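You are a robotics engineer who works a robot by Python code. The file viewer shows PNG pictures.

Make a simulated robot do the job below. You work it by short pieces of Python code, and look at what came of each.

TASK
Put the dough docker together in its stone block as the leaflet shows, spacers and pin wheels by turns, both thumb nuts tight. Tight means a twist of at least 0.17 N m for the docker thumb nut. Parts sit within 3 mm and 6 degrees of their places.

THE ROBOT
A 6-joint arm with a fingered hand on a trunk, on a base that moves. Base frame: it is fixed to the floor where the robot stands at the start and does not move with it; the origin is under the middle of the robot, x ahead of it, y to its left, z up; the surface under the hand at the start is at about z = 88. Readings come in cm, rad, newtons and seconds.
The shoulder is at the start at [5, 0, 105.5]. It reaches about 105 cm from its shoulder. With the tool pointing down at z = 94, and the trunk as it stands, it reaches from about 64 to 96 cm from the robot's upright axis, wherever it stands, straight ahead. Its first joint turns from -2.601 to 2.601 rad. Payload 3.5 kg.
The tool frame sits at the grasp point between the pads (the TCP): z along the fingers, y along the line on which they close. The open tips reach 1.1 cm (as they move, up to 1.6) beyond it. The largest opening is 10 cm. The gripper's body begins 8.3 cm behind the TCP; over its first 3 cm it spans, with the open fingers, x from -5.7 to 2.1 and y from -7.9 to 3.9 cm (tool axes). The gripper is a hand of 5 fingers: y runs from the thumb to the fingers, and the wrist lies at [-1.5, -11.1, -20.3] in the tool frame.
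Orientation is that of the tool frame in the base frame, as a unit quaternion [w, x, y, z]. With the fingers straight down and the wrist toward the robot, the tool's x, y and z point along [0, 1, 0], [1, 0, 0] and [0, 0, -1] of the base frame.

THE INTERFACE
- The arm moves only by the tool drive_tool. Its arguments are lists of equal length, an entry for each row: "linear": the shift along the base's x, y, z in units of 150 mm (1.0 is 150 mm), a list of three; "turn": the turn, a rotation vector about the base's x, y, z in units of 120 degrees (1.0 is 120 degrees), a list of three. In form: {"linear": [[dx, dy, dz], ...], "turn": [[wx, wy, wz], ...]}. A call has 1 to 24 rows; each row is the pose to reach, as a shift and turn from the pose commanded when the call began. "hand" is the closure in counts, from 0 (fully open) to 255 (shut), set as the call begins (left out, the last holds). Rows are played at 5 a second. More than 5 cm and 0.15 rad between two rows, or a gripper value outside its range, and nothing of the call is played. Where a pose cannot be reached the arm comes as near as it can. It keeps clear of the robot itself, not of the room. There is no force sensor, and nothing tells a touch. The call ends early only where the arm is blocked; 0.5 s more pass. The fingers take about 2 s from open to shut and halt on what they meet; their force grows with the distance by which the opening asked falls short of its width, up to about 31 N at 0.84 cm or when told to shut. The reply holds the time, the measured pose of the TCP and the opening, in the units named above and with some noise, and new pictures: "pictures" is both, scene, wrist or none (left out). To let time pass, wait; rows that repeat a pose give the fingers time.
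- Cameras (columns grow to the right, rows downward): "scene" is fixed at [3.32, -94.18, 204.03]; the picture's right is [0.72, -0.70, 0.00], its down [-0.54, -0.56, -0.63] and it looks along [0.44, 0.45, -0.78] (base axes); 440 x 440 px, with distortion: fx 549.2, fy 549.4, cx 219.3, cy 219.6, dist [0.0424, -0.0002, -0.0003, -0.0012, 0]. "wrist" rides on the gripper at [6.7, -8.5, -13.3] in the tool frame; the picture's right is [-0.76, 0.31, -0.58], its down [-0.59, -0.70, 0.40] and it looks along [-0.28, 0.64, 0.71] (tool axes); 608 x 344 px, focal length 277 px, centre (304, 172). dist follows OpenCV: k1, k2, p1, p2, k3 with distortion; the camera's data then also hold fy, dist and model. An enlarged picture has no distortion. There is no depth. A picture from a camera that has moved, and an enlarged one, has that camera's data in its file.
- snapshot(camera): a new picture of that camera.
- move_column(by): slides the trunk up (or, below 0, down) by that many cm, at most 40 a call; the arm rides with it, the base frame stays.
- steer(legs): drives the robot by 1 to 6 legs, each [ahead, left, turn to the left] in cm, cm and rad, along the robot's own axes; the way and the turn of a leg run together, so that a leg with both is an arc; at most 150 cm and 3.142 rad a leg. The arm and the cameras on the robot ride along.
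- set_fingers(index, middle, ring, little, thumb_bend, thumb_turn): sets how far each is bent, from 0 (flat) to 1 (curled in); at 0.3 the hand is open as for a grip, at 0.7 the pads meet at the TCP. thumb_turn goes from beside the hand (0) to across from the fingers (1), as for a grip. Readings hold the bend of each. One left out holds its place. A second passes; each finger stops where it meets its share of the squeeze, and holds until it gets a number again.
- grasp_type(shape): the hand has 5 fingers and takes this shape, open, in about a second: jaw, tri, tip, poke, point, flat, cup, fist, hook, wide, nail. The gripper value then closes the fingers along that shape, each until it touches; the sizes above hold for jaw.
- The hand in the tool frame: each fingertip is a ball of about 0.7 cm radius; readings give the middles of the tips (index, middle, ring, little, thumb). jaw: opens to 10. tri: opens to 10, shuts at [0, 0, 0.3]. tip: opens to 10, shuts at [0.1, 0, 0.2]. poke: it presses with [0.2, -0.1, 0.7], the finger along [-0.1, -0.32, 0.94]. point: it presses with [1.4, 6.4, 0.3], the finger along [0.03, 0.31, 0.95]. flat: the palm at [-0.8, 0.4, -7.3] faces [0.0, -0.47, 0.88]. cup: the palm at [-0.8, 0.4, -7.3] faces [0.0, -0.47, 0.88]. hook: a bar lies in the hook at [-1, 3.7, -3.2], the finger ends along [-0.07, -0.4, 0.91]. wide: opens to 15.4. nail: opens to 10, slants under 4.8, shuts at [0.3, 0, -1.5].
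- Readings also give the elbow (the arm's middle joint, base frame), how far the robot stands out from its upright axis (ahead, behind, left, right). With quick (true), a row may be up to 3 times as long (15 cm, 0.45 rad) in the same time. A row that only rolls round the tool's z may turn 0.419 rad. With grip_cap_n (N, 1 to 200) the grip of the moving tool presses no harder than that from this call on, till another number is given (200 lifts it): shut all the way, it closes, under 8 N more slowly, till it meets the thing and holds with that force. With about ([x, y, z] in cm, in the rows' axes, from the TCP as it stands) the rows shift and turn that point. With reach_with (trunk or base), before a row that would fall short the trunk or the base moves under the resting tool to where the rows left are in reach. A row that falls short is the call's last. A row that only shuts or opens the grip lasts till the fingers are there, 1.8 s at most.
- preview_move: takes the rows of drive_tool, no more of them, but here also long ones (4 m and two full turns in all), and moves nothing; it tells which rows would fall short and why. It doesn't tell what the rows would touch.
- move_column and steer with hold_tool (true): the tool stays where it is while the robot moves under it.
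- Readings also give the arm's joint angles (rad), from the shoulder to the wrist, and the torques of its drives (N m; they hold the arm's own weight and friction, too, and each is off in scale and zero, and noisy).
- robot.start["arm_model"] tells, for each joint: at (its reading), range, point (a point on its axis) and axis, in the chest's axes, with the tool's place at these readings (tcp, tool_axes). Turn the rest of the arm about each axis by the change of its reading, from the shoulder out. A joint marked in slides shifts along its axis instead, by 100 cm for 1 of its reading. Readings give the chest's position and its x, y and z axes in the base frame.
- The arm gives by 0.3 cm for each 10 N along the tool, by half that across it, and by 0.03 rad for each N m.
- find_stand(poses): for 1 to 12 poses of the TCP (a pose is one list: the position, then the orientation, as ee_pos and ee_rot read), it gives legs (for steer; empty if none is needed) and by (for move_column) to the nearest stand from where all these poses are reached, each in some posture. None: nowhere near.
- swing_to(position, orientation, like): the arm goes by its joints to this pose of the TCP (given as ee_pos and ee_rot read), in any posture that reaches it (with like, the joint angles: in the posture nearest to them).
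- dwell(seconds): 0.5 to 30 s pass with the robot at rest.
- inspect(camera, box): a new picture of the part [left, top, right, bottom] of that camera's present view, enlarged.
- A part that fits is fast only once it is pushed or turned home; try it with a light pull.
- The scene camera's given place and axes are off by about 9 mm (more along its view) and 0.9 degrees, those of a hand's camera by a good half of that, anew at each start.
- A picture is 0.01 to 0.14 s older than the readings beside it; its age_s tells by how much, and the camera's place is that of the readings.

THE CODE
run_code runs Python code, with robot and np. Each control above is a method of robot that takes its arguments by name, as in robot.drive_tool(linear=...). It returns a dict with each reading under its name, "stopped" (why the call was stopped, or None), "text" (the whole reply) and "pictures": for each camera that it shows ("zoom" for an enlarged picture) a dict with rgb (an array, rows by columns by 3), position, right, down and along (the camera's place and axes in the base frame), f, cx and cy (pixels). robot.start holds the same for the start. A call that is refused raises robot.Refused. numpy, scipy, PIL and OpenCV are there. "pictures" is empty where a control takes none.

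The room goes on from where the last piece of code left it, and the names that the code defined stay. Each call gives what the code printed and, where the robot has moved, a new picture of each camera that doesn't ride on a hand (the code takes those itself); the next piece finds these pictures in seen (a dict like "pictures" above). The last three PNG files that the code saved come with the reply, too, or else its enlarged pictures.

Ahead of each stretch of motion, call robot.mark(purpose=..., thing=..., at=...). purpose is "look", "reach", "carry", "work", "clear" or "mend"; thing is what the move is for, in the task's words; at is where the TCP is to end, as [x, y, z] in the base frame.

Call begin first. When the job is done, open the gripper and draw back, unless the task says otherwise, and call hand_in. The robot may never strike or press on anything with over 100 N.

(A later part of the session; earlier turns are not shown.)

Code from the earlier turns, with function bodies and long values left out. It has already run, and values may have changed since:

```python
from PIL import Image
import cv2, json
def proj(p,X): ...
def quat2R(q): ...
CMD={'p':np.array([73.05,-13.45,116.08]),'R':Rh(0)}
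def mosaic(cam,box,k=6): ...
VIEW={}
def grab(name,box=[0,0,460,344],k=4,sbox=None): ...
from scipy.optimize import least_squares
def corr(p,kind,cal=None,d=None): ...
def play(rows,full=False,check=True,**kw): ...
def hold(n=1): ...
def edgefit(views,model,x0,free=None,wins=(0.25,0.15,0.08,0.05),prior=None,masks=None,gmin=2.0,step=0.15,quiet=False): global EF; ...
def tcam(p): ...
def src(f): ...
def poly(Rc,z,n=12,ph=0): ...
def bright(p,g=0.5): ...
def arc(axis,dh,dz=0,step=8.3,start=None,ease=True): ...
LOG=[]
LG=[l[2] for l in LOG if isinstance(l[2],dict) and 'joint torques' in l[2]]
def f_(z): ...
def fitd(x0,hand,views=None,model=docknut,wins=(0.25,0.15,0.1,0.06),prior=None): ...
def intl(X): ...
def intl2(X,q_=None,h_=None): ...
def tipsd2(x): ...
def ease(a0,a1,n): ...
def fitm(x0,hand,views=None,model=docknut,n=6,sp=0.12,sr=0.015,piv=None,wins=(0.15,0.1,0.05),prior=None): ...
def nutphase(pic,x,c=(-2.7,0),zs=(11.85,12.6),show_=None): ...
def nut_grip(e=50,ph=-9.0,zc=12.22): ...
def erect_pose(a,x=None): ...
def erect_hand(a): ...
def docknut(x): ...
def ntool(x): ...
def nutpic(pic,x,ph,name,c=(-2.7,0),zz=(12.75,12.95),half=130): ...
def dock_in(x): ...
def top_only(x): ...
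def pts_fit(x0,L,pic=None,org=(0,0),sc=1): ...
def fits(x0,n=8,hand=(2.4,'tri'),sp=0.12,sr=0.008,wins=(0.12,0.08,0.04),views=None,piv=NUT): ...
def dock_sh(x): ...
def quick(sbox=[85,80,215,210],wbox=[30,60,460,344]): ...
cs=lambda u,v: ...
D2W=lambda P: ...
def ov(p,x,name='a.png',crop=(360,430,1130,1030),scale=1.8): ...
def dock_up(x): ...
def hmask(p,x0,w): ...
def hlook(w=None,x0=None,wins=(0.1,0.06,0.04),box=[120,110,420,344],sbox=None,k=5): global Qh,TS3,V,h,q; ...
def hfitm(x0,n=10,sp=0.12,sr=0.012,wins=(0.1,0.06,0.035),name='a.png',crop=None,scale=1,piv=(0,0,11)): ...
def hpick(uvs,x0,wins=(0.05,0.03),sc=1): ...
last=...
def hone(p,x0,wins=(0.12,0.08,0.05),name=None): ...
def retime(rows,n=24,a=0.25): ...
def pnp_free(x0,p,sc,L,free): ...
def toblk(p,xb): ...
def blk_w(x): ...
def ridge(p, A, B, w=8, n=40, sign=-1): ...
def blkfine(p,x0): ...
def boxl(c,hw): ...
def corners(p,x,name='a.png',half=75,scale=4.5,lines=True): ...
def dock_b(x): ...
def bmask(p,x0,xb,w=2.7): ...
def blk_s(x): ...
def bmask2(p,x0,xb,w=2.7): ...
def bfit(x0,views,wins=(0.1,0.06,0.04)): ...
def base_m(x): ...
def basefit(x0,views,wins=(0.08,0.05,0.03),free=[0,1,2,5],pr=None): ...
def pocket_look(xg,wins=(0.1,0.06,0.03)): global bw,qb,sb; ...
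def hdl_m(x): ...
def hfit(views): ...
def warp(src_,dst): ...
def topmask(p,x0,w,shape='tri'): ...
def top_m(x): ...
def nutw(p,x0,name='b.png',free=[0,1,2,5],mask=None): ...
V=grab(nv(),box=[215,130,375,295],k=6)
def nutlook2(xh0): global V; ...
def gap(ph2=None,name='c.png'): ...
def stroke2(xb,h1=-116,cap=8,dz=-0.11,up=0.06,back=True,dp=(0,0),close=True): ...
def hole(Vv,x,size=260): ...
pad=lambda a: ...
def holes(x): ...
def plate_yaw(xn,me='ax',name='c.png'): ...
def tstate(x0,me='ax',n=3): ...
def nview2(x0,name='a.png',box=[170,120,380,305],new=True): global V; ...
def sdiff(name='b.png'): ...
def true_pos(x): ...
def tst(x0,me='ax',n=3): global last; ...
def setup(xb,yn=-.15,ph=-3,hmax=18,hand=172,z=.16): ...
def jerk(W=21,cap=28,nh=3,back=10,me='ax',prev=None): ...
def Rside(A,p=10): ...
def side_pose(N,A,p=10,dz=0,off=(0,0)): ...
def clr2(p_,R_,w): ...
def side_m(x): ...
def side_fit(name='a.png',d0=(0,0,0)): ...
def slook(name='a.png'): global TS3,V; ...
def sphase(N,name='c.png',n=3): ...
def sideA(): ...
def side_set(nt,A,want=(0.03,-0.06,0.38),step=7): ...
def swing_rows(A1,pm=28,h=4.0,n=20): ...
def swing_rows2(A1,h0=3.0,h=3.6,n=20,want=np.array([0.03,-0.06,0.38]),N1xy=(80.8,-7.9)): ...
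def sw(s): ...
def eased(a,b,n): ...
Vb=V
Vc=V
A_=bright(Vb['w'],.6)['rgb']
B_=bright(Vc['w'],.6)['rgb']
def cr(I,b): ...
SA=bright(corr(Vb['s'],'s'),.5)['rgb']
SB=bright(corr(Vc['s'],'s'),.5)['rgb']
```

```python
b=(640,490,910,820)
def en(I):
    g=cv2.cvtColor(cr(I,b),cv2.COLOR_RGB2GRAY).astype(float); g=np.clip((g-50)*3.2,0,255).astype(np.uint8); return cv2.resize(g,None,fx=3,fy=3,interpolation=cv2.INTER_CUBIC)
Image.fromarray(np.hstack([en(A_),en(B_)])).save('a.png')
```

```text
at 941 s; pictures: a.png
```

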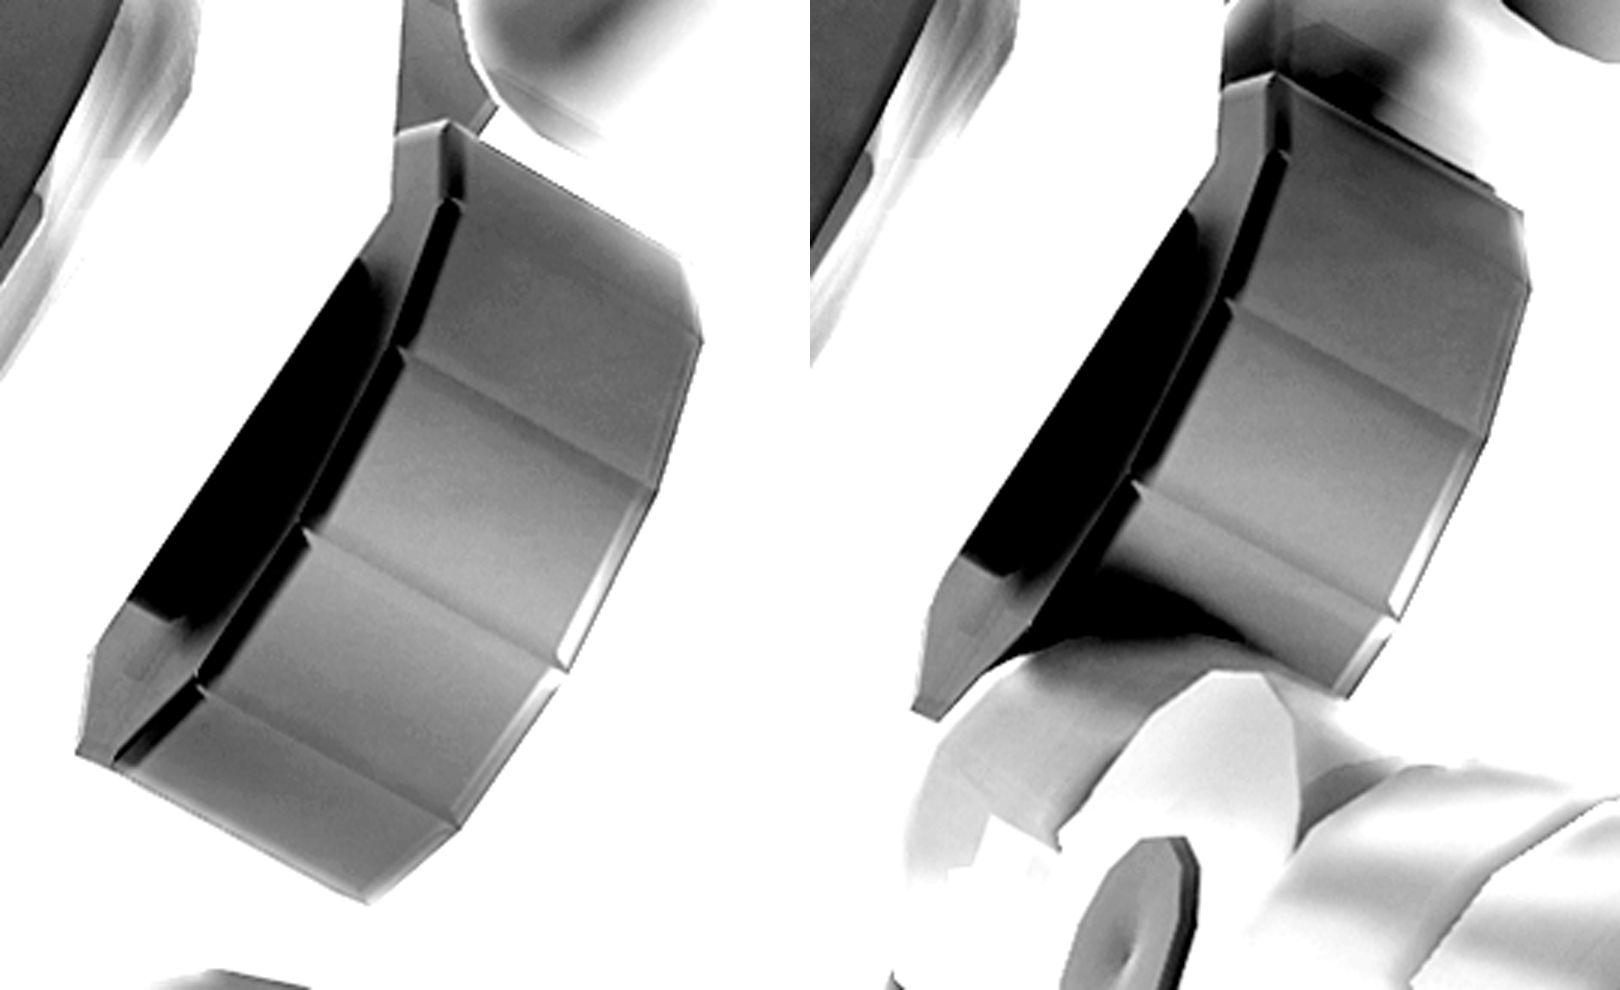

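```python
Vd=V
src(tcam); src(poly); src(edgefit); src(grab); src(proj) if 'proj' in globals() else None
C_=bright(Vd['w'],.6)['rgb']; b=(630,540,900,870)
Image.fromarray(en(C_)).save('a.png')
```

```text
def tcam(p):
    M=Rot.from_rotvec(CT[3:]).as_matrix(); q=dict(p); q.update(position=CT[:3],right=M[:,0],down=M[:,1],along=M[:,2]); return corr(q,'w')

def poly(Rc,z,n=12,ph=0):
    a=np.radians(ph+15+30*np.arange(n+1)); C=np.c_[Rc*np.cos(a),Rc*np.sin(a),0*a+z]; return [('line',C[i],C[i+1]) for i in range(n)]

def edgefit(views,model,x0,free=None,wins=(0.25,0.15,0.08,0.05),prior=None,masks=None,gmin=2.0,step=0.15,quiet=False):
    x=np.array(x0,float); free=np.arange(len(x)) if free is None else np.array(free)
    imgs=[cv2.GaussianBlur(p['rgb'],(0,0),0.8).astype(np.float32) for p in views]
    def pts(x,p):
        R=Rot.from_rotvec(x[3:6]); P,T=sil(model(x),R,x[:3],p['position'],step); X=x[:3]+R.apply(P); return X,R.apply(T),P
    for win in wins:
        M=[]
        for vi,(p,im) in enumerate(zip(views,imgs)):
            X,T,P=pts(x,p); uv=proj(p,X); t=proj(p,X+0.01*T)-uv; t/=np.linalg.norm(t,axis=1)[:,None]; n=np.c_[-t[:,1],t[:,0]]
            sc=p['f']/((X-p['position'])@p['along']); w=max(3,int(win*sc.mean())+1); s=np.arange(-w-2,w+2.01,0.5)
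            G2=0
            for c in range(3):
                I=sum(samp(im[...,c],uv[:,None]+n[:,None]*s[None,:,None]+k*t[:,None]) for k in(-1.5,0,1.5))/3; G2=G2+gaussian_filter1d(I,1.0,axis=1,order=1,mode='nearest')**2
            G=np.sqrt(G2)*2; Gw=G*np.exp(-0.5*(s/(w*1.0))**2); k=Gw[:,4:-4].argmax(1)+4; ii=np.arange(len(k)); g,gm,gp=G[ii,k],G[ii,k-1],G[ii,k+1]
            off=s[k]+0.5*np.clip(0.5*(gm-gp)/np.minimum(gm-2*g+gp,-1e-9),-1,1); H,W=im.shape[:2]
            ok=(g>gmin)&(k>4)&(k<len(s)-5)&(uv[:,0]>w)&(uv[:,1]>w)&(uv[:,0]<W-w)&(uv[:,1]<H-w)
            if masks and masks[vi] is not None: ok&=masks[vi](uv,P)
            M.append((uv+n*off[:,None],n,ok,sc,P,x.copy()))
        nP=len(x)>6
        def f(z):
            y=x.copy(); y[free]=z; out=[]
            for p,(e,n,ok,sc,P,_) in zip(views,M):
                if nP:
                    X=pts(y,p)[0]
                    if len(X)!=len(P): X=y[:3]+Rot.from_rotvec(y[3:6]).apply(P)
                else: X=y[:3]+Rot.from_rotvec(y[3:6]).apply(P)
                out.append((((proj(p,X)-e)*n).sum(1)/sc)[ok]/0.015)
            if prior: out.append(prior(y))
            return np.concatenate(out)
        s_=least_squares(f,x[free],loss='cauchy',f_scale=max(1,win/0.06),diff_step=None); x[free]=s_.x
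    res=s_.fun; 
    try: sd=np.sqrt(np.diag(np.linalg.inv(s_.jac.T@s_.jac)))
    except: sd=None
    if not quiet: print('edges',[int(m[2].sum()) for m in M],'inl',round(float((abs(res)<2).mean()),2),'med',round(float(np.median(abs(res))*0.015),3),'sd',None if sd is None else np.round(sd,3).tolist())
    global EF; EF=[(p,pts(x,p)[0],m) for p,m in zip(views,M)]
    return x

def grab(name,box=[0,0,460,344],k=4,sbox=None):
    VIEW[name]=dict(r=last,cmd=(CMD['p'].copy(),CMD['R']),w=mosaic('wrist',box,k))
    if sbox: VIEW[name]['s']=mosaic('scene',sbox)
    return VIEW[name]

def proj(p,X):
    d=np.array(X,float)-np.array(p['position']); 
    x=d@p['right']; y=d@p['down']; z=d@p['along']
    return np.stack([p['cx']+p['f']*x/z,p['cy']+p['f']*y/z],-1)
at 941 s; pictures: a.png
```

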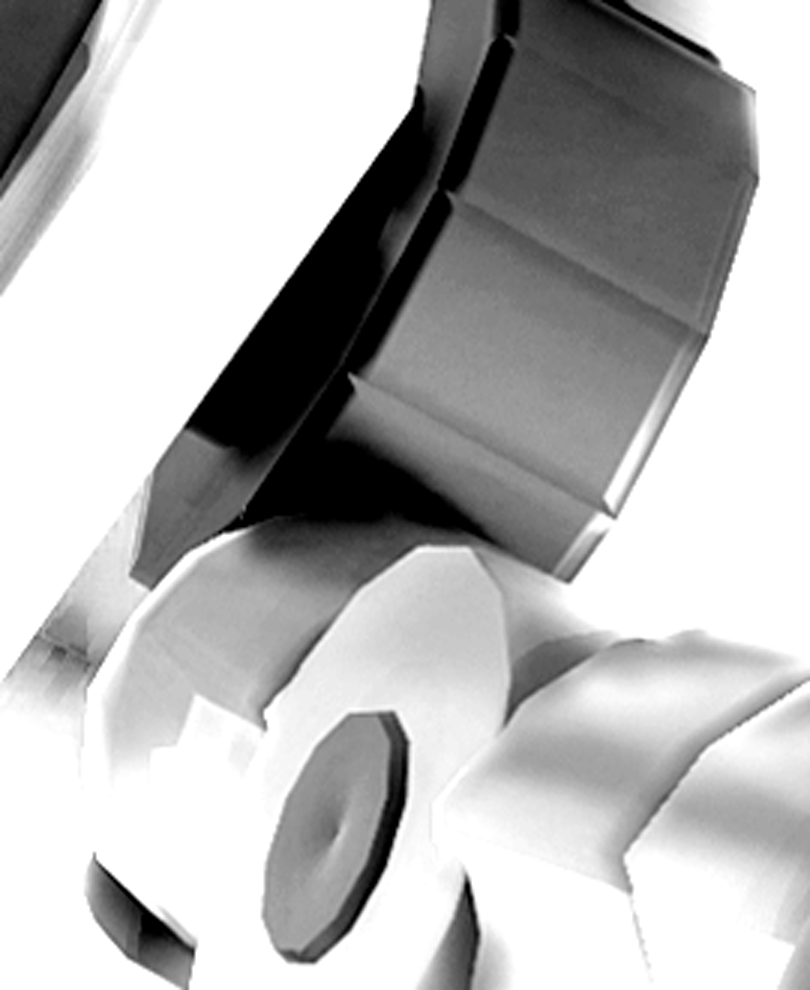

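```python
def wphase(Vx,off,top,bot,far=None,geo=(1.24,.47,1.225,-.45,1.19,-.5),fit_geo=False,ph0=13):
    t=tcam(Vx['w']); r_=Vx['r']; Rt=quat2R(r_['ee_rot']); P0=np.array(r_['ee_pos'])
    pts=[(k,0,u) for k,u in enumerate(top) if u]+[(k,1,u) for k,u in enumerate(bot) if u]+([(6,2,far)] if far else [])
    uv=np.array([(np.array(u)+.5)/3-.5+off for _,_,u in pts]); cam=P0+Rt.apply(t['position']); a0=np.degrees(np.arctan2(cam[1]+8,cam[0]-80.8))
    def f(z):
        g=np.r_[1.24,.47,z[4:]] if fit_geo else geo
        X=np.array([z[:3]+[g[2*j]*np.cos(np.radians(z[3]+30*k)),g[2*j]*np.sin(np.radians(z[3]+30*k)),g[2*j+1]] for k,j,_ in pts])
        return (proj(t,Rt.inv().apply(X-P0))-uv).ravel()
    s_=least_squares(f,np.r_[80.8,-8,103.3,a0-75,geo[2:] if fit_geo else []]); cov=np.linalg.inv(s_.jac.T@s_.jac)*(s_.fun**2).sum()/(len(s_.fun)-len(s_.x))
    print('pos',s_.x[:3].round(2),'phase',round((s_.x[3]-15)%30,1),'+-',round(np.sqrt(cov[3,3]),1),'rms',np.sqrt((s_.fun**2).mean()).round(2),s_.x[4:].round(3)); return s_.x
x=wphase(Vb,(640,490),[(683,258),(703,340),(656,490),(568,672),(461,828),(368,903)],[(447,120),(458,203),(403,350),(307,532),(200,688),(115,765)],(78,753),fit_geo=True)
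GEO=tuple(np.r_[1.24,.47,x[4:]])
wphase(Vc,(640,490),[(713,213),(720,290),(675,438),(589,620)],[(465,72),(474,154),(420,302),(325,482),None,(128,722)],(103,709),geo=GEO)
wphase(Vd,(630,540),[(755,93),(758,180),(707,337),(616,517)],[None,(512,38),(450,195),(352,376)],(130,577),geo=GEO);
```

```text
pos [ 80.73  -8.08 103.42] phase 14.1 +- 0.5 rms 1.06 [ 1.24 -0.48  1.23 -0.5 ]
pos [ 80.53  -8.08 103.41] phase 14.0 +- 0.5 rms 1.35 []
pos [ 80.88  -8.08 103.38] phase 10.7 +- 0.3 rms 0.63 []
at 941 s; pictures: none, as the robot has not moved
```

```python
ax=CMD['p']+CMD['R'].apply([.1,0.0,.22])
rows=arc(ax,-16.6,step=8.5,ease=False); rows=[(p_+np.array([0.0,-.03,0])*(k+1)/2,R_) for k,(p_,R_) in enumerate(rows)]
print([clr2(p_,R_,2.4) for p_,R_ in rows[-1:]])
r=play(rows); print(r['joint torques'],r['fingertips'][0],r['fingertips'][4])
a_,b_=slook('c.png'); Ve=V; print('A',sideA())
b=(630,510,900,840); Image.fromarray(en(bright(Ve['w'],.6)['rgb'])).save('a.png')
```

```text
[{'table': 8.7, 'block': 9.39, 'leaf': 18.92, 'base': 11.57, 'top': 0.27, 'slv': 1.23, 'hub': 4.39, 'whl': 2.27, 'hdl': 5.62, 'nut': -0.15, 'nut2': 1.88}]
t 942.0 pos [80.59, -8.11, 103.45] err [ 0.   -0.01  0.01] rot(deg) [0.18 0.06 0.01] w 1.82 stopped None
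[0.46, 14.14, -0.49, -5.46, 1.29, -0.35, -0.05] [0.15, 1.61, 0.28] [0.0, -1.4, 0.25]
368 nut1 mid in tool [ 0.23 -0.32  0.12] nut2 mid in tool [0.01 4.93 1.35] world top2 [ 82.23  -3.27 103.72] ypr [72.9  0.2 88.1]
A -3.5999999999999988
at 942 s; pictures: scene, c.png, b.png, a.png
```

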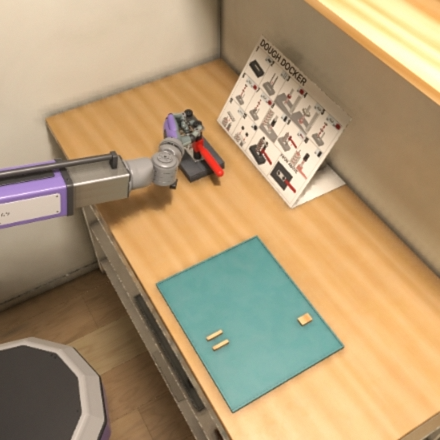

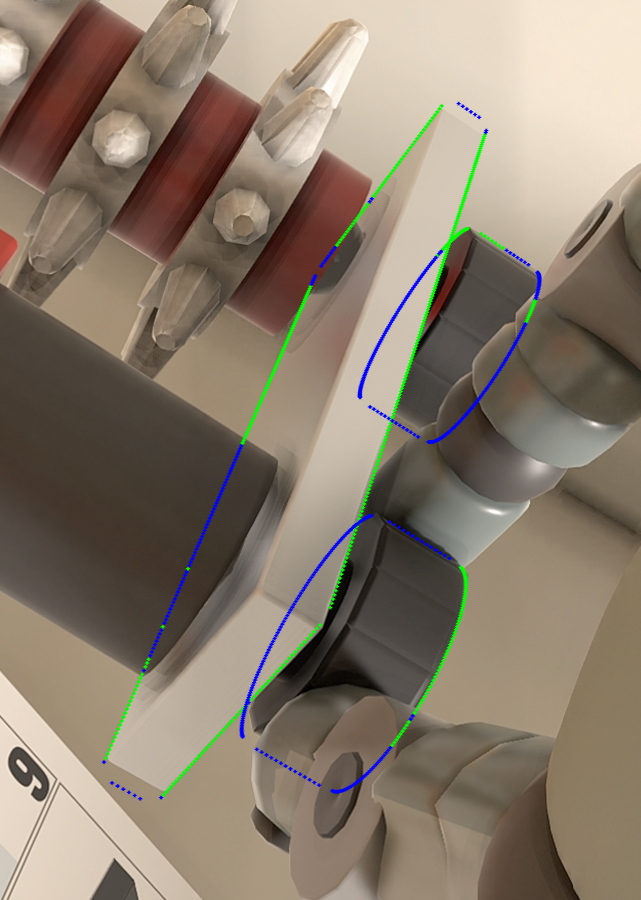

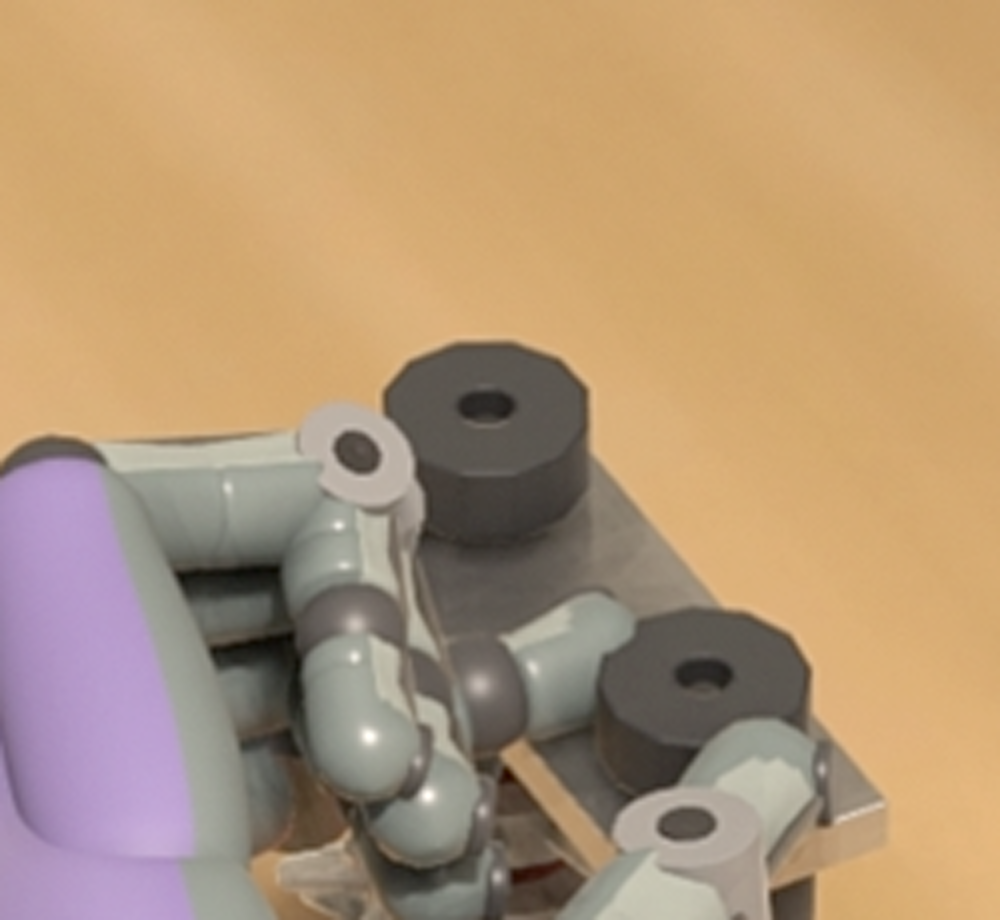

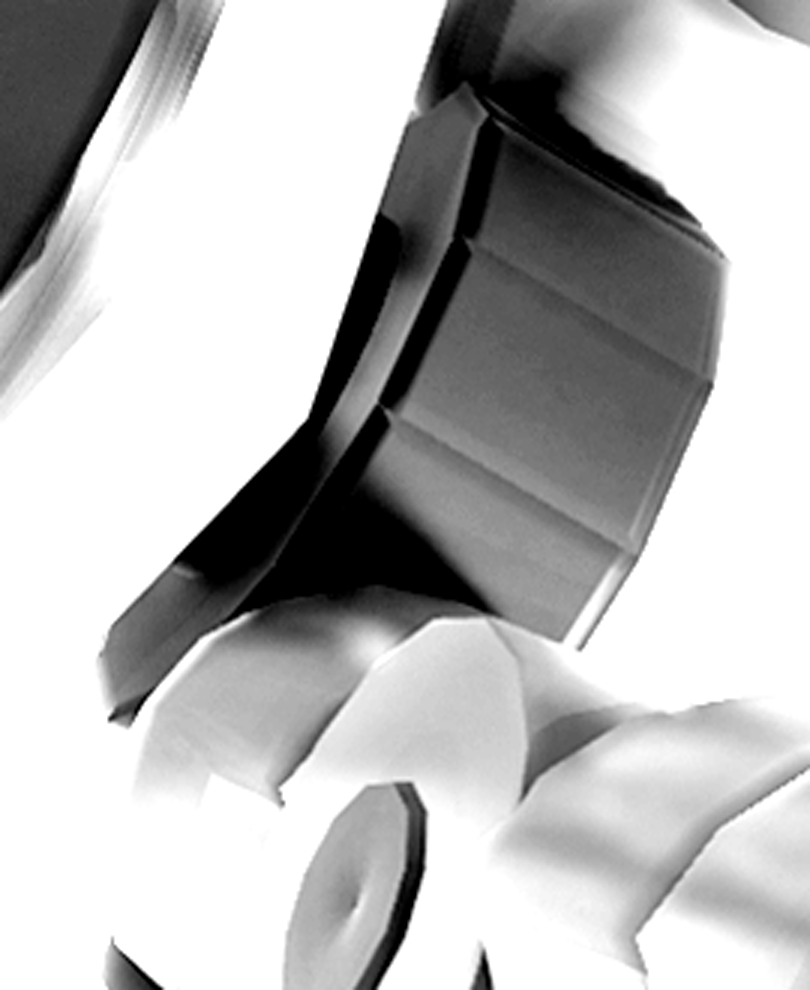

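```python
wphase(Ve,(630,510),[None,(727,260),(712,385),(638,555)],[(468,86),(492,120),(467,241),(387,411),None,None,(110,717)],geo=GEO)
TS3=corr(mosaic('scene',[165,95,238,168]),'s'); sphase(np.array([81.15,-7.95,103.84]),'c.png',2); sphase(np.array([82.6,-2.8,103.84]),'b.png',2)
```

```text
pos [ 81.22  -8.03 103.41] phase 8.4 +- 0.8 rms 1.93 []
scene phase [6.2 6.1] xy [81.17 -7.97] 99
scene phase [17.4 17.6] xy [82.63 -2.76] 141
at 942 s; pictures: c.png, b.png
```

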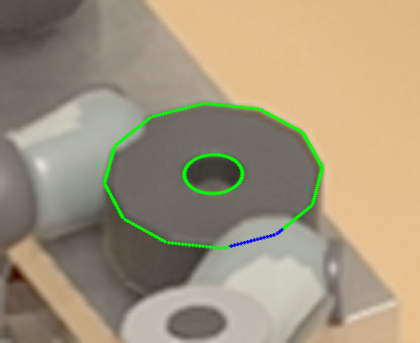

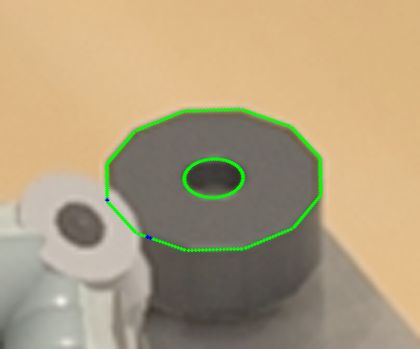

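```python
robot.mark(purpose='clear',thing='thumb nut on the square bar (nut 1)',at=[70.0,-9.0,113.0])
r=play([(CMD['p']+[-.08,0,0],CMD['R']),(CMD['p']+[-.15,0,0],CMD['R'])],hand=160)
a_,b_=slook('c.png'); Vf=V
sphase(np.array([80.85,-7.9,103.84]),'d.png',3); sphase(np.array([82.3,-2.7,103.84]),'d.png',3)
b=(630,510,900,840); Image.fromarray(en(bright(Vf['w'],.6)['rgb'])).save('a.png')
print(last['fingertips'],last['joint torques'])
```

```text
t 943.7 pos [80.46, -8.08, 103.42] err [ 0.02  0.02 -0.02] rot(deg) [ 0.08 -0.1  -0.07] w 4.1 stopped None
392 nut1 mid in tool [-0.    0.19  0.23] nut2 mid in tool [-0.16  5.48  1.3 ] world top2 [ 82.12  -2.7  103.87] ypr [74.8 -0.2 88.7]
scene phase [9.2 8.2 9.1] xy [80.77 -7.87] 110
scene phase [19.5 20.8 20.9] xy [82.21 -2.66] 134
[[0.12, 2.73, 0.42], [-0.9, -1.28, -3.25], [-2.31, -1.65, -4.27], [-3.31, -1.6, -5.2], [0.04, -2.73, 0.32]] [-0.2, 15.35, -0.55, -6.42, 1.52, -0.05, -0.07]
at 944 s; pictures: scene, b.png, d.png, a.png
```

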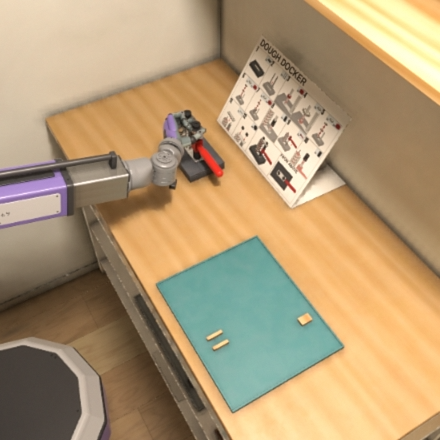

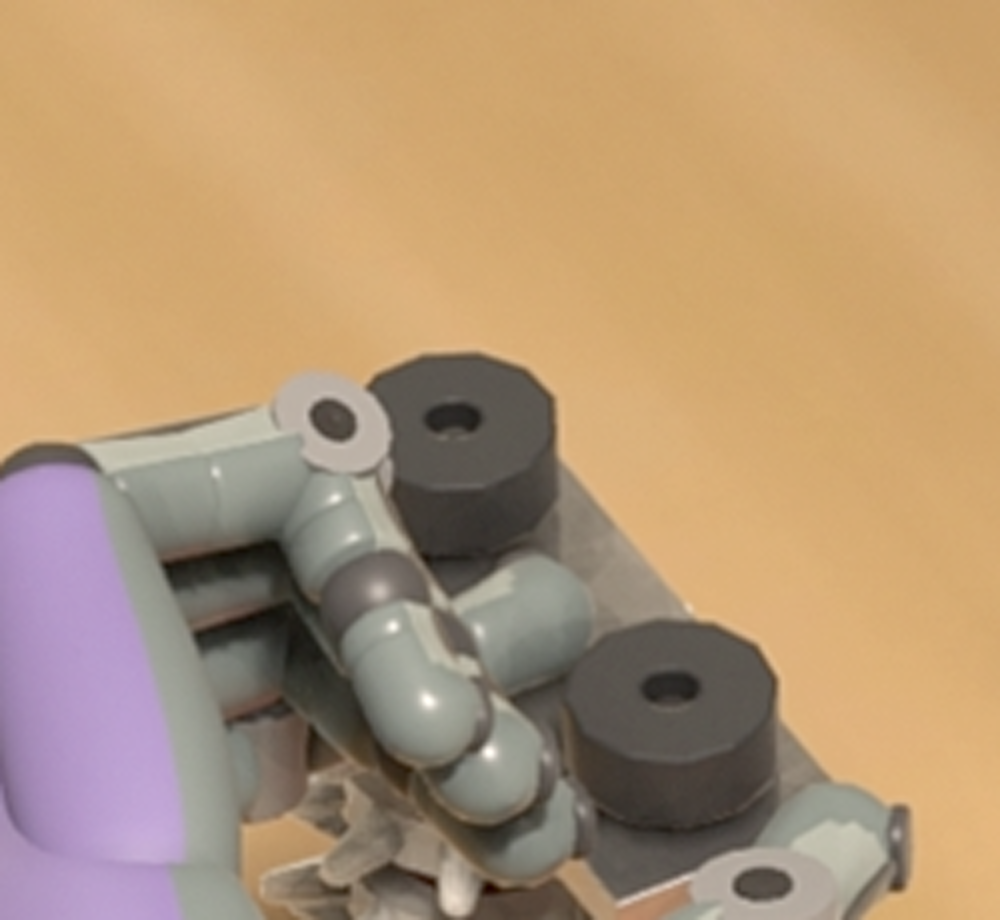

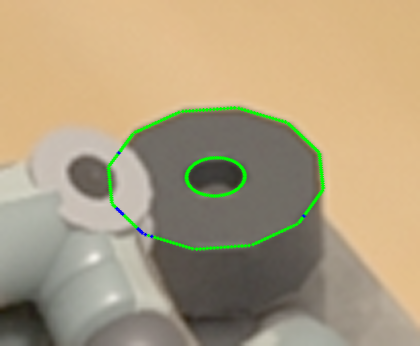

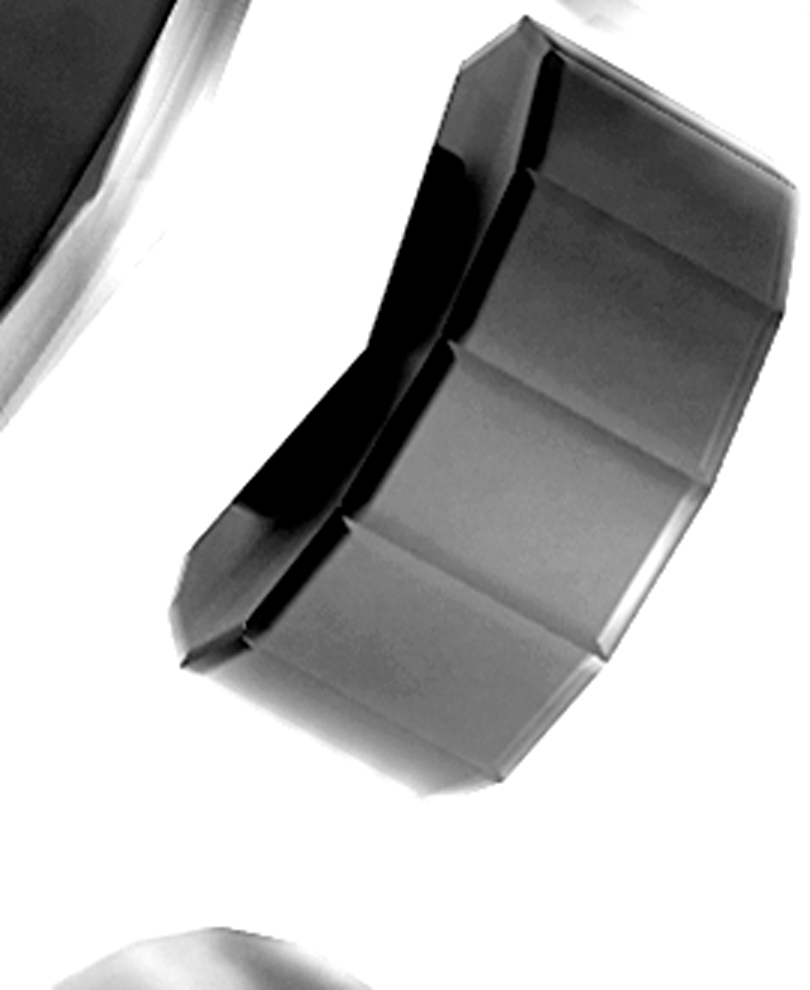

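```python
wphase(Vf,(630,510),[None,(797,187),(783,317),(711,487),(607,660),(502,781)],[(527,17),(556,52),(533,173),(452,345),(346,519),(246,639),(182,664)],geo=GEO)
import types
names=[k for k,v in list(globals().items()) if not k.startswith('_')]
print([k for k in names if isinstance(globals()[k],types.FunctionType)])
print([(k,len(globals()[k])) for k in names if isinstance(globals()[k],(list,dict)) and len(globals()[k])>3])
```

```text
pos [ 80.66  -7.91 103.39] phase 7.6 +- 0.4 rms 1.0 []
['save', 'zoom', 'ray', 'hit', 'proj', 'tri', 'height', 'Rh', 'quat2R', 'show', 'plan', 'rel', 'play', 'go', 'tiles', 'stitch', 'mosaic', 'grab', 'least_squares', 'map_coordinates', 'gaussian_filter', 'gaussian_filter1d', 'camM', 'corr', 'samp', 'fit_circle', 'circ', 'draw', 'ringfit', 'gray', 'poly', 'leafmatch', 'fit_poly', 'sides', 'BA', 'tips', 'balls', 'cam', 'okp', 'addrings', 'hold', 'fitpose', 'box', 'frame_lines', 'fitpose2', 'toolcam', 'hitx', 'FK', 'sil', 'edgefit', 'showfit', 'frame_m', 'inhand', 'toolfor', 'Rz', 'objpose', 'block_m', 'blk_lines', 'moved', 'frame_check', 'multifit', 'corners', 'roll', 'frame_look', 'frame_fit', 'frame_fin', 'blkfit', 'score', 'frame_cmd', 'frame_s', 'scene_frame', 'st_', 'frame_man', 'post_m', 'truepose', 'obstacles', 'hand_sph', 'clearance', 'hs', 'tcam', 'hcam', 'ring_m', 'colmask', 'nofinger', 'held_ring', 'over', 'posts_m', 'to_hand', 'hand2world', 'lat', 'fit_lat', 'align', 'sm', 'lookpost', 'pinphase', 'reach_ok', 'options', 'wheel_m', 'reach', 'see_part', 'grasp', 'carry', 'swm', 'locate', 'blk_lines2', 'wm2', 'onleaf', 'world_clear', 'Rtool', 'evalpose', 'sh', 'tip_pose', 'check_rows', 'insert', 'release', 'stackpic', 'load', 'nv', 'pick', 'place', 'finish', 'src', 'f', 'slm', 'clear2', 'sleeve_m', 'see2', 'bar_m', 'align2', 'ssl',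 'looksl', 'sq', 'handle_m', 'hmask', 'hfit', 'hm2', 'pose_for', 'shub', 'lookh', 'redmask', 'shaft', 'halign', 'corrected', 'travel', 'latscan', 'plate_m', 'pp', 'hp', 'pfit', 'plate2', 'handmask', 'plate3', 'plate3f', 'studs_m', 'studs_s', 'ps', 'jmodel', 'mw', 'ms', 'joint', 'pcheck', 'nut_top', 'nut_m', 'nutmask', 'nm_', 'nfit', 'stripe', 'bright', 'studs_w', 'nutjoint', 'level_to', 'nutlook', 'heading', 'arc', 'nutheight', 'spin', 'nview', 'at_z', 'stroke', 'sample', 'jac', 'wrench', 'baseline', 'gauge', 'nstate', 'tri2', 'dock_m', 'dl', 'dock_pts', 'ground', 'toolR', 'dpose', 'erect', 'clr', 'dock_w', 'intool', 'dock_look', 'top_w', 'all_w', 'dock6', 'report', 'all_w2', 'pinch_pose', 'all_w3', 'fpnp', 'und', 'leafpts', 'fl', 'sdbox', 'sdcyl', 'dock_sd', 'env_sd', 'minclr', 'frameR', 'about', 'ypr', 'blk', 'G2', 'wire', 'vismask', 'dockfull', 'pnp', 'dr', 'hdl_m', 'look', 'state', 'turned', 'clrS', 'dock_spheres', 'contacts', 'sim', 'lin', 'pr', 'sim2', 'follower', 'acc', 'cage', 'Hs', 'pose2x', 'wb', 'inplane', 'wide_pose', 'tipsd', 'wfit', 'neck_pose', 'tri_s', 'full', 'gfeat', 'gdata', 'hand_for', 'dk_at', 'dclr', 'mk', 'hdl2', 'hfit2', 'ingrip', 'hpose', 'dkof', 'B2W', 'hub_for', 'wd', 'ik', 'ikpath', 'flatpose', 'f_', 'sim3', 'erect_pose', 'ctl', 'nut_grip', 'tip_s', 'erect_hand', 'resync', 'docknut', 'fitd', 'intl', 'intl2', 'tipsd2', 'pri', 'ease', 'fitm', 'nutphase', 'ntool', 'nutpic', 'dock_in', 'top_only', 'dock_sh', 'pts_fit', 'fits', 'quick', 'cs', 'D2W', 'dock_up', 'ov', 'hlook', 'hfitm', 'hpick', 'hone', 'retime', 'blk_w', 'pnp_free', 'toblk', 'ridge', 'blkfine', 'boxl', 'dock_b', 'bmask', 'blk_s', 'bfit', 'bmask2', 'base_m', 'basefit', 'pocket_look', 'warp', 'top_m', 'topmask', 'cr', 'nutw', 'nutlook2', 'gap', 'stroke2', 'hole', 'pad', 'holes', 'plate_yaw',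 'tstate', 'nview2', 'sdiff', 'true_pos', 'tst', 'setup', 'jerk', 'Rside', 'side_pose', 'clr2', 'side_m', 'side_fit', 'slook', 'sphase', 'sideA', 'side_set', 'swing_rows', 'swing_rows2', 'sw', 'eased', 'en', 'wphase']
[('r', 19), ('Z', 9), ('a', 9), ('LOG', 234), ('last', 19), ('VIEW', 302), ('SC0', 8), ('V', 4), ('ring0', 13), ('OBS', 215), ('L', 8), ('c', 11), ('q', 8), ('PT', 91), ('DV', 6), ('o', 10), ('TS', 8), ('za', 9), ('w0', 4), ('zw', 9), ('res', 9), ('h', 8), ('qw', 8), ('qs', 8), ('pts', 4), ('lns', 4), ('s1', 8), ('tc', 8), ('AM', 7), ('SC1', 8), ('s_', 12), ('r22', 19), ('ts', 8), ('S_', 8), ('p2', 9), ('ZR', 9), ('rr', 15), ('s0', 4), ('PH', 8), ('done', 12), ('PLAN', 12), ('s0_', 12), ('BODY', 18), ('CURL', 10), ('r_', 19), ('names', 993), ('ims', 4), ('hh', 8), ('SC2', 8), ('SC3', 8), ('G', 121), ('ASM', 8), ('SC4', 8), ('fr', 6), ('NS', 4), ('C', 22), ('ASM2', 8), ('ps_', 8), ('L2', 8), ('NLOG', 10), ('pc', 8), ('ER', 196), ('Dw', 6), ('TS2', 8), ('ks', 8), ('S1', 12), ('SCc', 12), ('seq', 11), ('TS3', 8), ('Lw', 9), ('Ls', 4), ('S2', 12), ('SET', 40), ('RES', 12), ('z1', 9), ('z2', 9), ('Lf', 9), ('Lh', 5), ('LG', 83), ('GM', 4), ('q2', 8), ('w2', 4), ('Sfull', 12), ('rws', 29), ('old', 19), ('Vp', 4), ('pic', 8), ('Lw2', 9), ('CP', 8), ('fine', 89), ('Bw', 6), ('Bs', 6), ('qb', 8), ('sb', 8), ('Ds', 8), ('sG', 8), ('K_', 228), ('VREF', 4), ('T2', 8), ('TOT', 5), ('HREF', 9), ('H2', 7), ('HR0', 7), ('STEP', 9), ('rowsA', 11), ('rowsB', 8), ('Vb', 4), ('Vc', 4), ('Vd', 4), ('Ve', 4), ('Vf', 4)]
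at 944 s; pictures: none, as the robot has not moved
```

```python
for p_,R_,r_ in LOG:
    t=r_['clock']
    if 455<t<520 or t>840:
        y=R_.apply([0,1,0]); z=R_.apply([0,0,1])
        print(t,r_['shape'],r_['gripper_width'],'h %.0f'%np.degrees(np.arctan2(y[1],y[0])),'zz %.2f'%z[2],r_['joint torques'],'xy',np.round(p_,1))
```

```text
Traceback (most recent call last):
  File "code477", line 1, in <module>
    for p_,R_,r_ in LOG:
        ^^^^^^^^
ValueError: too many values to unpack (expected 3)
at 944 s; pictures: none, as the robot has not moved
```

```python
RR={}
for e in list(LOG)+list(LG)+[v['r'] for v in VIEW.values() if 'r' in v]:
    es=[e] if isinstance(e,dict) else [x for x in e if isinstance(x,dict)]
    for r_ in es:
        if 'clock' in r_ and 'joint torques' in r_: RR[r_['clock']]=r_
for t in sorted(RR):
    r_=RR[t]
    if 452<t<530 or t>840:
        R_=quat2R(r_['ee_rot']); y=R_.apply([0,1,0]); z=R_.apply([0,0,1])
        print(t,r_['shape'],r_['gripper_width'],'h %.0f'%np.degrees(np.arctan2(y[1],y[0])),'zz %.2f'%z[2],r_['joint torques'],np.round(r_['ee_pos'],1).tolist())
```

```text
00 [-0.08, 18.72, -0.12, 0.06, -0.06, -0.49, -0.17] [80.8, -8.0, 103.9]
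500.1 tri 3.31 h -126 zz -1.00 [0.04, 20.17, -0.4, -0.44, -0.26, -0.52, -0.07] [80.8, -8.0, 103.9]
502.5 tri 3.31 h 69 zz -1.00 [0.4, 19.03, -0.32, -0.99, 1.3, -0.17, -0.11] [80.8, -8.1, 103.7]
504.1 tri 1.9 h 69 zz -1.00 [0.82, 19.43, -0.35, -0.35, 1.22, -0.19, -0.17] [80.8, -8.1, 103.6]
507.2 tri 1.81 h -126 zz -1.00 [-2.24, 18.25, -0.52, 0.08, 0.58, -0.61, -0.12] [80.7, -8.0, 103.8]
509.0 tri 3.22 h -126 zz -1.00 [0.25, 19.67, -0.04, -0.36, -0.22, -0.67, -0.13] [80.7, -8.0, 103.6]
511.1 tri 3.22 h 12 zz -1.00 [0.03, 17.04, -0.4, -0.2, 0.8, 0.36, -0.1] [80.8, -8.0, 103.8]
512.7 tri 1.74 h 11 zz -1.00 [-0.55, 17.68, -0.4, -0.84, 0.77, 0.46, -0.11] [80.8, -8.0, 103.8]
513.6 tri 1.67 h 1 zz -1.00 [1.17, 14.68, -0.27, -1.69, 0.48, 0.19, -0.12] [80.9, -7.8, 103.7]
515.6 tri 1.3 h -10 zz -1.00 [-0.96, 16.11, 0.16, -0.84, 0.65, 0.33, 0.04] [81.1, -7.9, 103.6]
518.0 tri 1.36 h -20 zz -1.00 [-0.95, 14.85, -0.47, -0.45, 0.5, 0.21, 0.07] [80.9, -8.1, 103.6]
520.3 tri 1.25 h -34 zz -1.00 [-3.11, 14.76, -0.43, 1.42, 0.94, 0.31, 0.16] [80.9, -8.3, 103.7]
523.5 tip 9.82 h -35 zz -1.00 [0.02, 17.47, 0.23, 0.06, 0.0, 0.37, -0.11] [81.0, -8.1, 103.5]
527.7 tip 10.01 h 56 zz -0.95 [0.14, 20.1, 0.0, -3.75, 1.32, 0.05, -0.21] [90.9, -10.8, 95.9]
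529.2 tip 10.01 h 56 zz -0.95 [0.44, 19.27, -0.02, -5.51, 0.97, -0.09, -0.11] [91.8, -10.9, 92.5]
840.4 tri 3.01 h 69 zz -1.00 [-0.3, 19.27, -0.69, 0.14, 1.26, -0.19, -0.03] [82.4, -2.7, 104.1]
841.6 tri 1.84 h 69 zz -1.00 [1.0, 18.52, -0.09, -0.26, 1.05, -0.1, -0.07] [82.5, -2.7, 104.1]
844.5 tri 1.64 h -112 zz -1.00 [-1.76, 19.48, 0.14, -0.43, -0.22, -0.31, -0.04] [82.5, -2.9, 103.7]
846.2 tri 3.19 h -112 zz -1.00 [-0.07, 19.51, -0.64, -0.17, -0.36, -0.48, -0.1] [82.4, -2.8, 103.8]
848.6 tri 3.19 h 72 zz -1.00 [0.13, 19.54, -0.64, -0.42, 1.33, -0.19, -0.09] [82.4, -2.8, 104.0]
850.2 tri 1.69 h 72 zz -1.00 [0.34, 19.96, -0.12, -0.43, 1.11, -0.17, -0.04] [82.4, -2.8, 104.0]
851.4 tri 1.78 h 22 zz -1.00 [0.72, 17.16, -0.39, -0.17, 0.51, 0.45, -0.07] [82.4, -2.9, 103.8]
852.4 tri 1.77 h 2 zz -1.00 [-0.38, 17.54, -0.21, -0.62, 0.35, 0.44, -0.07] [82.4, -2.8, 103.8]
853.5 tri 1.73 h -18 zz -1.00 [-1.27, 17.54, -0.32, -0.08, 0.51, 0.36, -0.06] [82.4, -2.7, 103.8]
854.5 tri 1.72 h -38 zz -1.00 [-1.33, 16.91, 0.18, -0.06, 0.17, 0.21, -0.05] [82.5, -2.8, 103.8]
855.5 tri 1.71 h -58 zz -1.00 [-1.26, 17.16, -0.14, 0.35, -0.27, 0.15, 0.0] [82.3, -2.8, 103.8]
856.5 tri 1.72 h -78 zz -1.00 [-0.49, 18.91, -0.51, 0.19, -0.33, -0.08, -0.05] [82.4, -2.8, 103.8]
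857.5 tri 1.57 h -96 zz -1.00 [-0.61, 18.56, -0.29, -0.38, -0.07, -0.24, -0.1] [82.4, -2.8, 103.6]
858.3 tri 1.64 h -106 zz -1.00 [-0.74, 18.89, 0.09, 0.3, -0.33, -0.4, -0.05] [82.4, -2.8, 103.8]
860.1 tri 3.22 h -106 zz -1.00 [-0.26, 19.8, 0.07, -0.75, -0.33, -0.47, -0.11] [82.4, -2.8, 103.8]
862.2 tri 3.22 h 50 zz -1.00 [0.07, 17.71, -0.15, -1.15, 1.18, 0.11, -0.06] [82.4, -2.8, 103.9]
863.8 tri 1.69 h 50 zz -1.00 [-0.12, 18.67, 0.14, -0.07, 1.31, 0.14, -0.08] [82.4, -2.8, 103.9]
864.9 tri 1.71 h 32 zz -1.00 [0.15, 17.53, 0.27, 0.28, 1.0, 0.26, 0.02] [82.4, -2.8, 103.9]
866.1 tri 1.62 h 14 zz -1.00 [-1.56, 17.9, -0.26, -0.11, 1.12, 0.32, -0.03] [82.4, -2.8, 103.9]
867.5 tri 3.3 h 14 zz -1.00 [0.27, 17.58, -0.46, -0.4, 0.68, 0.51, -0.09] [82.5, -2.7, 103.9]
868.3 tri 3.3 h 3 zz -1.00 [-0.43, 16.6, -0.47, -0.24, 0.48, 0.56, 0.01] [82.4, -2.8, 103.7]
871.3 tri 1.62 h 3 zz -1.00 [0.01, 18.47, 0.04, 0.0, 0.62, 0.62, -0.06] [82.4, -2.8, 103.7]
872.4 tri 1.32 h -9 zz -1.00 [0.51, 16.8, -0.27, -0.99, 0.07, 0.41, -0.1] [82.4, -2.6, 103.8]
874.3 tri 1.38 h -19 zz -1.00 [-0.53, 15.56, -0.19, 0.38, 0.29, 0.2, -0.02] [82.4, -2.9, 103.6]
876.1 tri 1.32 h -28 zz -1.00 [-1.02, 13.88, -1.09, 1.34, 0.26, 0.12, -0.02] [82.3, -2.9, 103.6]
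878.2 tri 1.26 h -17 zz -1.00 [-0.96, 16.03, -0.93, 0.63, 0.56, 0.37, -0.11] [82.4, -2.9, 103.6]
879.8 tri 3.23 h -17 zz -1.00 [-0.17, 17.1, -0.05, -0.52, 0.21, 0.53, -0.1] [82.4, -3.0, 103.7]
880.4 tri 3.18 h -14 zz -1.00 [0.35, 16.95, -0.5, 0.02, 0.4, 0.47, -0.14] [82.5, -2.6, 103.6]
882.0 tri 1.53 h -14 zz -1.00 [0.46, 18.16, -0.62, 0.05, 0.22, 0.59, -0.07] [82.5, -2.6, 103.6]
883.1 tri 0.97 h -25 zz -1.00 [-1.05, 17.38, -0.58, 0.27, 0.28, 0.51, 0.03] [82.4, -2.6, 103.5]
885.0 tri 1.17 h -33 zz -1.00 [2.03, 14.96, -0.2, -2.05, -0.24, -0.33, -0.12] [82.4, -2.4, 103.6]
887.9 tri 3.47 h -33 zz -1.00 [-0.09, 17.61, -0.22, -0.66, 0.01, 0.36, -0.08] [82.4, -2.5, 103.3]
889.0 tri 3.44 h -5 zz -1.00 [0.7, 16.73, -0.33, -0.26, 0.54, 0.55, 0.01] [82.4, -2.3, 103.7]
890.3 fingers 3.49 h -5 zz -1.00 [-0.27, 17.17, -0.21, -0.18, 0.38, 0.57, -0.13] [82.4, -2.3, 103.6]
891.1 fingers 3.49 h -3 zz -1.00 [-0.38, 17.72, 0.24, -0.18, 0.51, 0.53, -0.06] [82.4, -2.2, 103.7]
891.6 fingers 3.49 h -3 zz -1.00 [0.08, 17.65, -0.73, -0.08, 0.6, 0.53, -0.1] [82.4, -2.2, 103.7]
892.9 fingers 1.45 h -3 zz -1.00 [-0.62, 15.89, -0.48, -0.43, 0.46, 0.26, -0.05] [82.4, -2.3, 103.9]
894.5 fingers 1.44 h -3 zz -1.00 [-0.25, 15.57, -0.36, 0.01, 0.45, 0.22, -0.09] [82.4, -2.3, 103.8]
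895.7 fingers 3.74 h -3 zz -1.00 [-0.37, 17.43, -0.38, -0.4, 0.45, 0.58, -0.08] [82.6, -2.2, 103.7]
896.2 fingers 3.71 h -3 zz -1.00 [0.02, 17.28, 0.04, -0.25, 0.47, 0.56, -0.1] [82.6, -2.2, 103.7]
897.1 tri 3.14 h 13 zz -1.00 [0.39, 17.21, -0.12, -0.03, 0.8, 0.47, -0.08] [82.3, -2.6, 103.8]
900.0 tri 1.29 h 3 zz -1.00 [-0.95, 16.67, -0.63, -0.43, 0.97, 0.34, 0.05] [82.4, -2.6, 103.7]
901.7 tri 3.43 h 3 zz -1.00 [-0.3, 17.48, -0.66, -0.56, 0.57, 0.51, -0.07] [82.3, -2.6, 103.6]
905.3 tri 3.38 h 39 zz -0.16 [-0.28, 15.13, -0.25, -5.17, -0.09, -0.25, -0.09] [82.1, -2.4, 107.1]
906.2 tip 9.91 h 39 zz -0.16 [-0.34, 14.93, -0.39, -5.2, 0.15, -0.36, -0.09] [82.1, -2.4, 106.9]
909.5 tip 3.43 h 39 zz -0.16 [-0.16, 14.58, -0.74, -6.98, -0.02, -0.47, -0.04] [82.2, -2.4, 105.2]
910.5 tip 3.43 h 39 zz -0.16 [0.19, 14.71, -0.24, -6.81, 0.11, -0.51, -0.09] [82.2, -2.4, 103.6]
911.0 tip 3.43 h 39 zz -0.16 [0.19, 14.7, -0.55, -7.14, 0.01, -0.46, -0.04] [82.1, -2.4, 103.5]
913.4 tip 1.98 h 39 zz -0.16 [-0.77, 15.2, -0.75, -6.27, 0.04, -0.42, 0.01] [82.1, -2.4, 103.5]
914.5 tip 1.88 h 29 zz -0.16 [0.83, 14.21, -0.34, -7.47, 0.3, -0.76, 0.01] [82.2, -2.5, 103.4]
916.0 tip 3.77 h 29 zz -0.16 [-0.08, 15.49, -0.27, -6.8, -0.2, -0.43, -0.01] [82.2, -2.6, 103.3]
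916.8 tip 3.68 h 17 zz -0.16 [-0.88, 16.73, -0.25, -7.14, -0.4, -0.42, -0.1] [82.4, -2.3, 103.6]
920.0 tip 1.52 h 17 zz -0.16 [-0.46, 16.28, -0.04, -5.98, -0.49, -0.22, -0.12] [82.4, -2.3, 103.6]
920.9 tip 1.46 h -0 zz -0.16 [0.04, 16.59, -0.46, -7.34, -0.33, -0.71, 0.02] [82.4, -2.3, 103.5]
921.7 tip 1.4 h -14 zz -0.16 [-0.98, 19.21, -0.39, -6.11, -0.78, -0.79, -0.17] [82.5, -2.3, 103.5]
922.5 tip 1.33 h -22 zz -0.16 [0.35, 18.69, -0.6, -6.93, -0.83, -0.93, -0.04] [82.5, -2.4, 103.5]
924.1 tip 3.1 h -23 zz -0.16 [-0.18, 19.34, -0.53, -5.64, -0.92, -0.39, -0.07] [82.5, -2.4, 103.5]
926.9 tip 3.07 h 37 zz -0.15 [0.23, 15.0, -0.13, -5.2, 0.03, -0.3, 0.02] [81.5, -4.5, 108.9]
928.1 tip 3.06 h 63 zz -0.15 [0.44, 14.25, -0.41, -5.11, 0.96, -0.11, -0.11] [81.0, -5.8, 108.8]
930.2 tip 3.06 h 110 zz -0.17 [0.4, 16.62, -0.02, -5.0, 1.68, -0.12, -0.06] [80.3, -8.1, 106.1]
931.3 tip 3.06 h 110 zz -0.17 [-0.08, 16.31, -0.04, -5.91, 1.63, -0.09, 0.0] [80.4, -8.2, 103.6]
934.1 tip 2.03 h 110 zz -0.17 [-1.31, 15.88, -0.51, -6.2, 1.59, 0.15, 0.0] [80.4, -8.3, 103.6]
935.0 tip 1.93 h 93 zz -0.17 [-1.44, 13.28, 0.09, -4.95, 1.14, -0.11, -0.05] [80.1, -8.2, 103.5]
937.4 tip 3.86 h 93 zz -0.17 [-0.7, 16.06, -0.5, -7.05, 1.63, -0.08, -0.05] [80.4, -8.1, 103.4]
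938.3 tip 3.86 h 103 zz -0.18 [0.41, 16.51, -0.56, -5.94, 1.54, -0.04, 0.03] [80.7, -8.2, 103.5]
941.1 tip 1.9 h 103 zz -0.17 [-0.34, 15.77, -0.5, -6.19, 1.45, -0.02, -0.15] [80.7, -8.2, 103.5]
942.0 tip 1.82 h 86 zz -0.17 [0.46, 14.14, -0.49, -5.46, 1.29, -0.35, -0.05] [80.6, -8.1, 103.4]
943.7 tip 4.1 h 86 zz -0.17 [-0.2, 15.35, -0.55, -6.42, 1.52, -0.05, -0.07] [80.5, -8.1, 103.4]
at 944 s; pictures: none, as the robot has not moved
```

```python
for t in [913.4,914.5,916.0,916.8,920.0,920.9,921.7,922.5,934.1,935.0,941.1,942.0]:
    r_=RR[t]; print(t,r_['gripper_width'],r_['bend'],r_['fingertips'][0],r_['fingertips'][4],r_['ee_pos'])
ims=[]
for t in [913.4,920.0,922.5,941.1]:
    for k,v in VIEW.items():
        if 'r' in v and v['r']['clock']==t and 'w' in v:
            ims.append((bright(v['w'],.7)['rgb'],bright(corr(v['s'],'s'),.7)['rgb'])); break
print(len(ims),[i[0].shape for i in ims])
Image.fromarray(np.hstack([cv2.resize(i[0][300:1100,500:1100],(450,600)) for i in ims])).save('a.png')
Image.fromarray(np.hstack([cv2.resize(i[1][30:230,50:260],(462,440),interpolation=cv2.INTER_CUBIC) for i in ims])).save('b.png')
```

```text
913.4 1.98 [0.63, 1.0, 1.0, 1.0, 0.61, 1.0] [0.11, 1.58, 0.35] [-0.06, -1.7, 0.24] [82.12, -2.39, 103.52]
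914.5 1.88 [0.63, 1.0, 1.0, 1.0, 0.61, 1.0] [0.11, 1.58, 0.35] [-0.06, -1.7, 0.24] [82.19, -2.52, 103.36]
916.0 3.77 [0.56, 0.95, 0.94, 0.97, 0.56, 1.0] [-0.03, 2.41, 0.36] [0.02, -2.58, 0.37] [82.15, -2.57, 103.31]
916.8 3.68 [0.56, 0.91, 0.94, 0.96, 0.56, 1.0] [-0.03, 2.41, 0.36] [0.02, -2.58, 0.37] [82.4, -2.3, 103.56]
920.0 1.52 [0.64, 1.0, 1.0, 1.0, 0.61, 1.0] [0.06, 1.41, 0.39] [-0.01, -1.77, 0.27] [82.38, -2.29, 103.57]
920.9 1.46 [0.65, 1.0, 1.0, 1.0, 0.61, 1.0] [0.06, 1.41, 0.39] [0.03, -1.8, 0.32] [82.43, -2.32, 103.54]
921.7 1.4 [0.65, 1.0, 1.0, 1.0, 0.61, 1.0] [0.1, 1.37, 0.38] [0.01, -1.95, 0.28] [82.5, -2.34, 103.52]
922.5 1.33 [0.65, 1.0, 1.0, 1.0, 0.61, 1.0] [0.1, 1.37, 0.38] [0.01, -1.95, 0.28] [82.47, -2.35, 103.54]
934.1 2.03 [0.61, 1.0, 1.0, 1.0, 0.64, 1.0] [0.12, 1.83, 0.22] [-0.03, -1.36, 0.17] [80.36, -8.27, 103.59]
935.0 1.93 [0.62, 1.0, 1.0, 1.0, 0.65, 1.0] [0.12, 1.69, 0.34] [-0.1, -1.33, 0.16] [80.13, -8.22, 103.46]
941.1 1.9 [0.62, 1.0, 1.0, 1.0, 0.63, 1.0] [0.15, 1.7, 0.3] [0.05, -1.52, 0.24] [80.69, -8.17, 103.5]
942.0 1.82 [0.63, 1.0, 1.0, 1.0, 0.64, 1.0] [0.15, 1.61, 0.28] [0.0, -1.4, 0.25] [80.59, -8.11, 103.45]
3 [(1325, 1264, 3), (1325, 1264, 3), (1325, 1264, 3)]
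at 944 s; pictures: a.png, b.png
```

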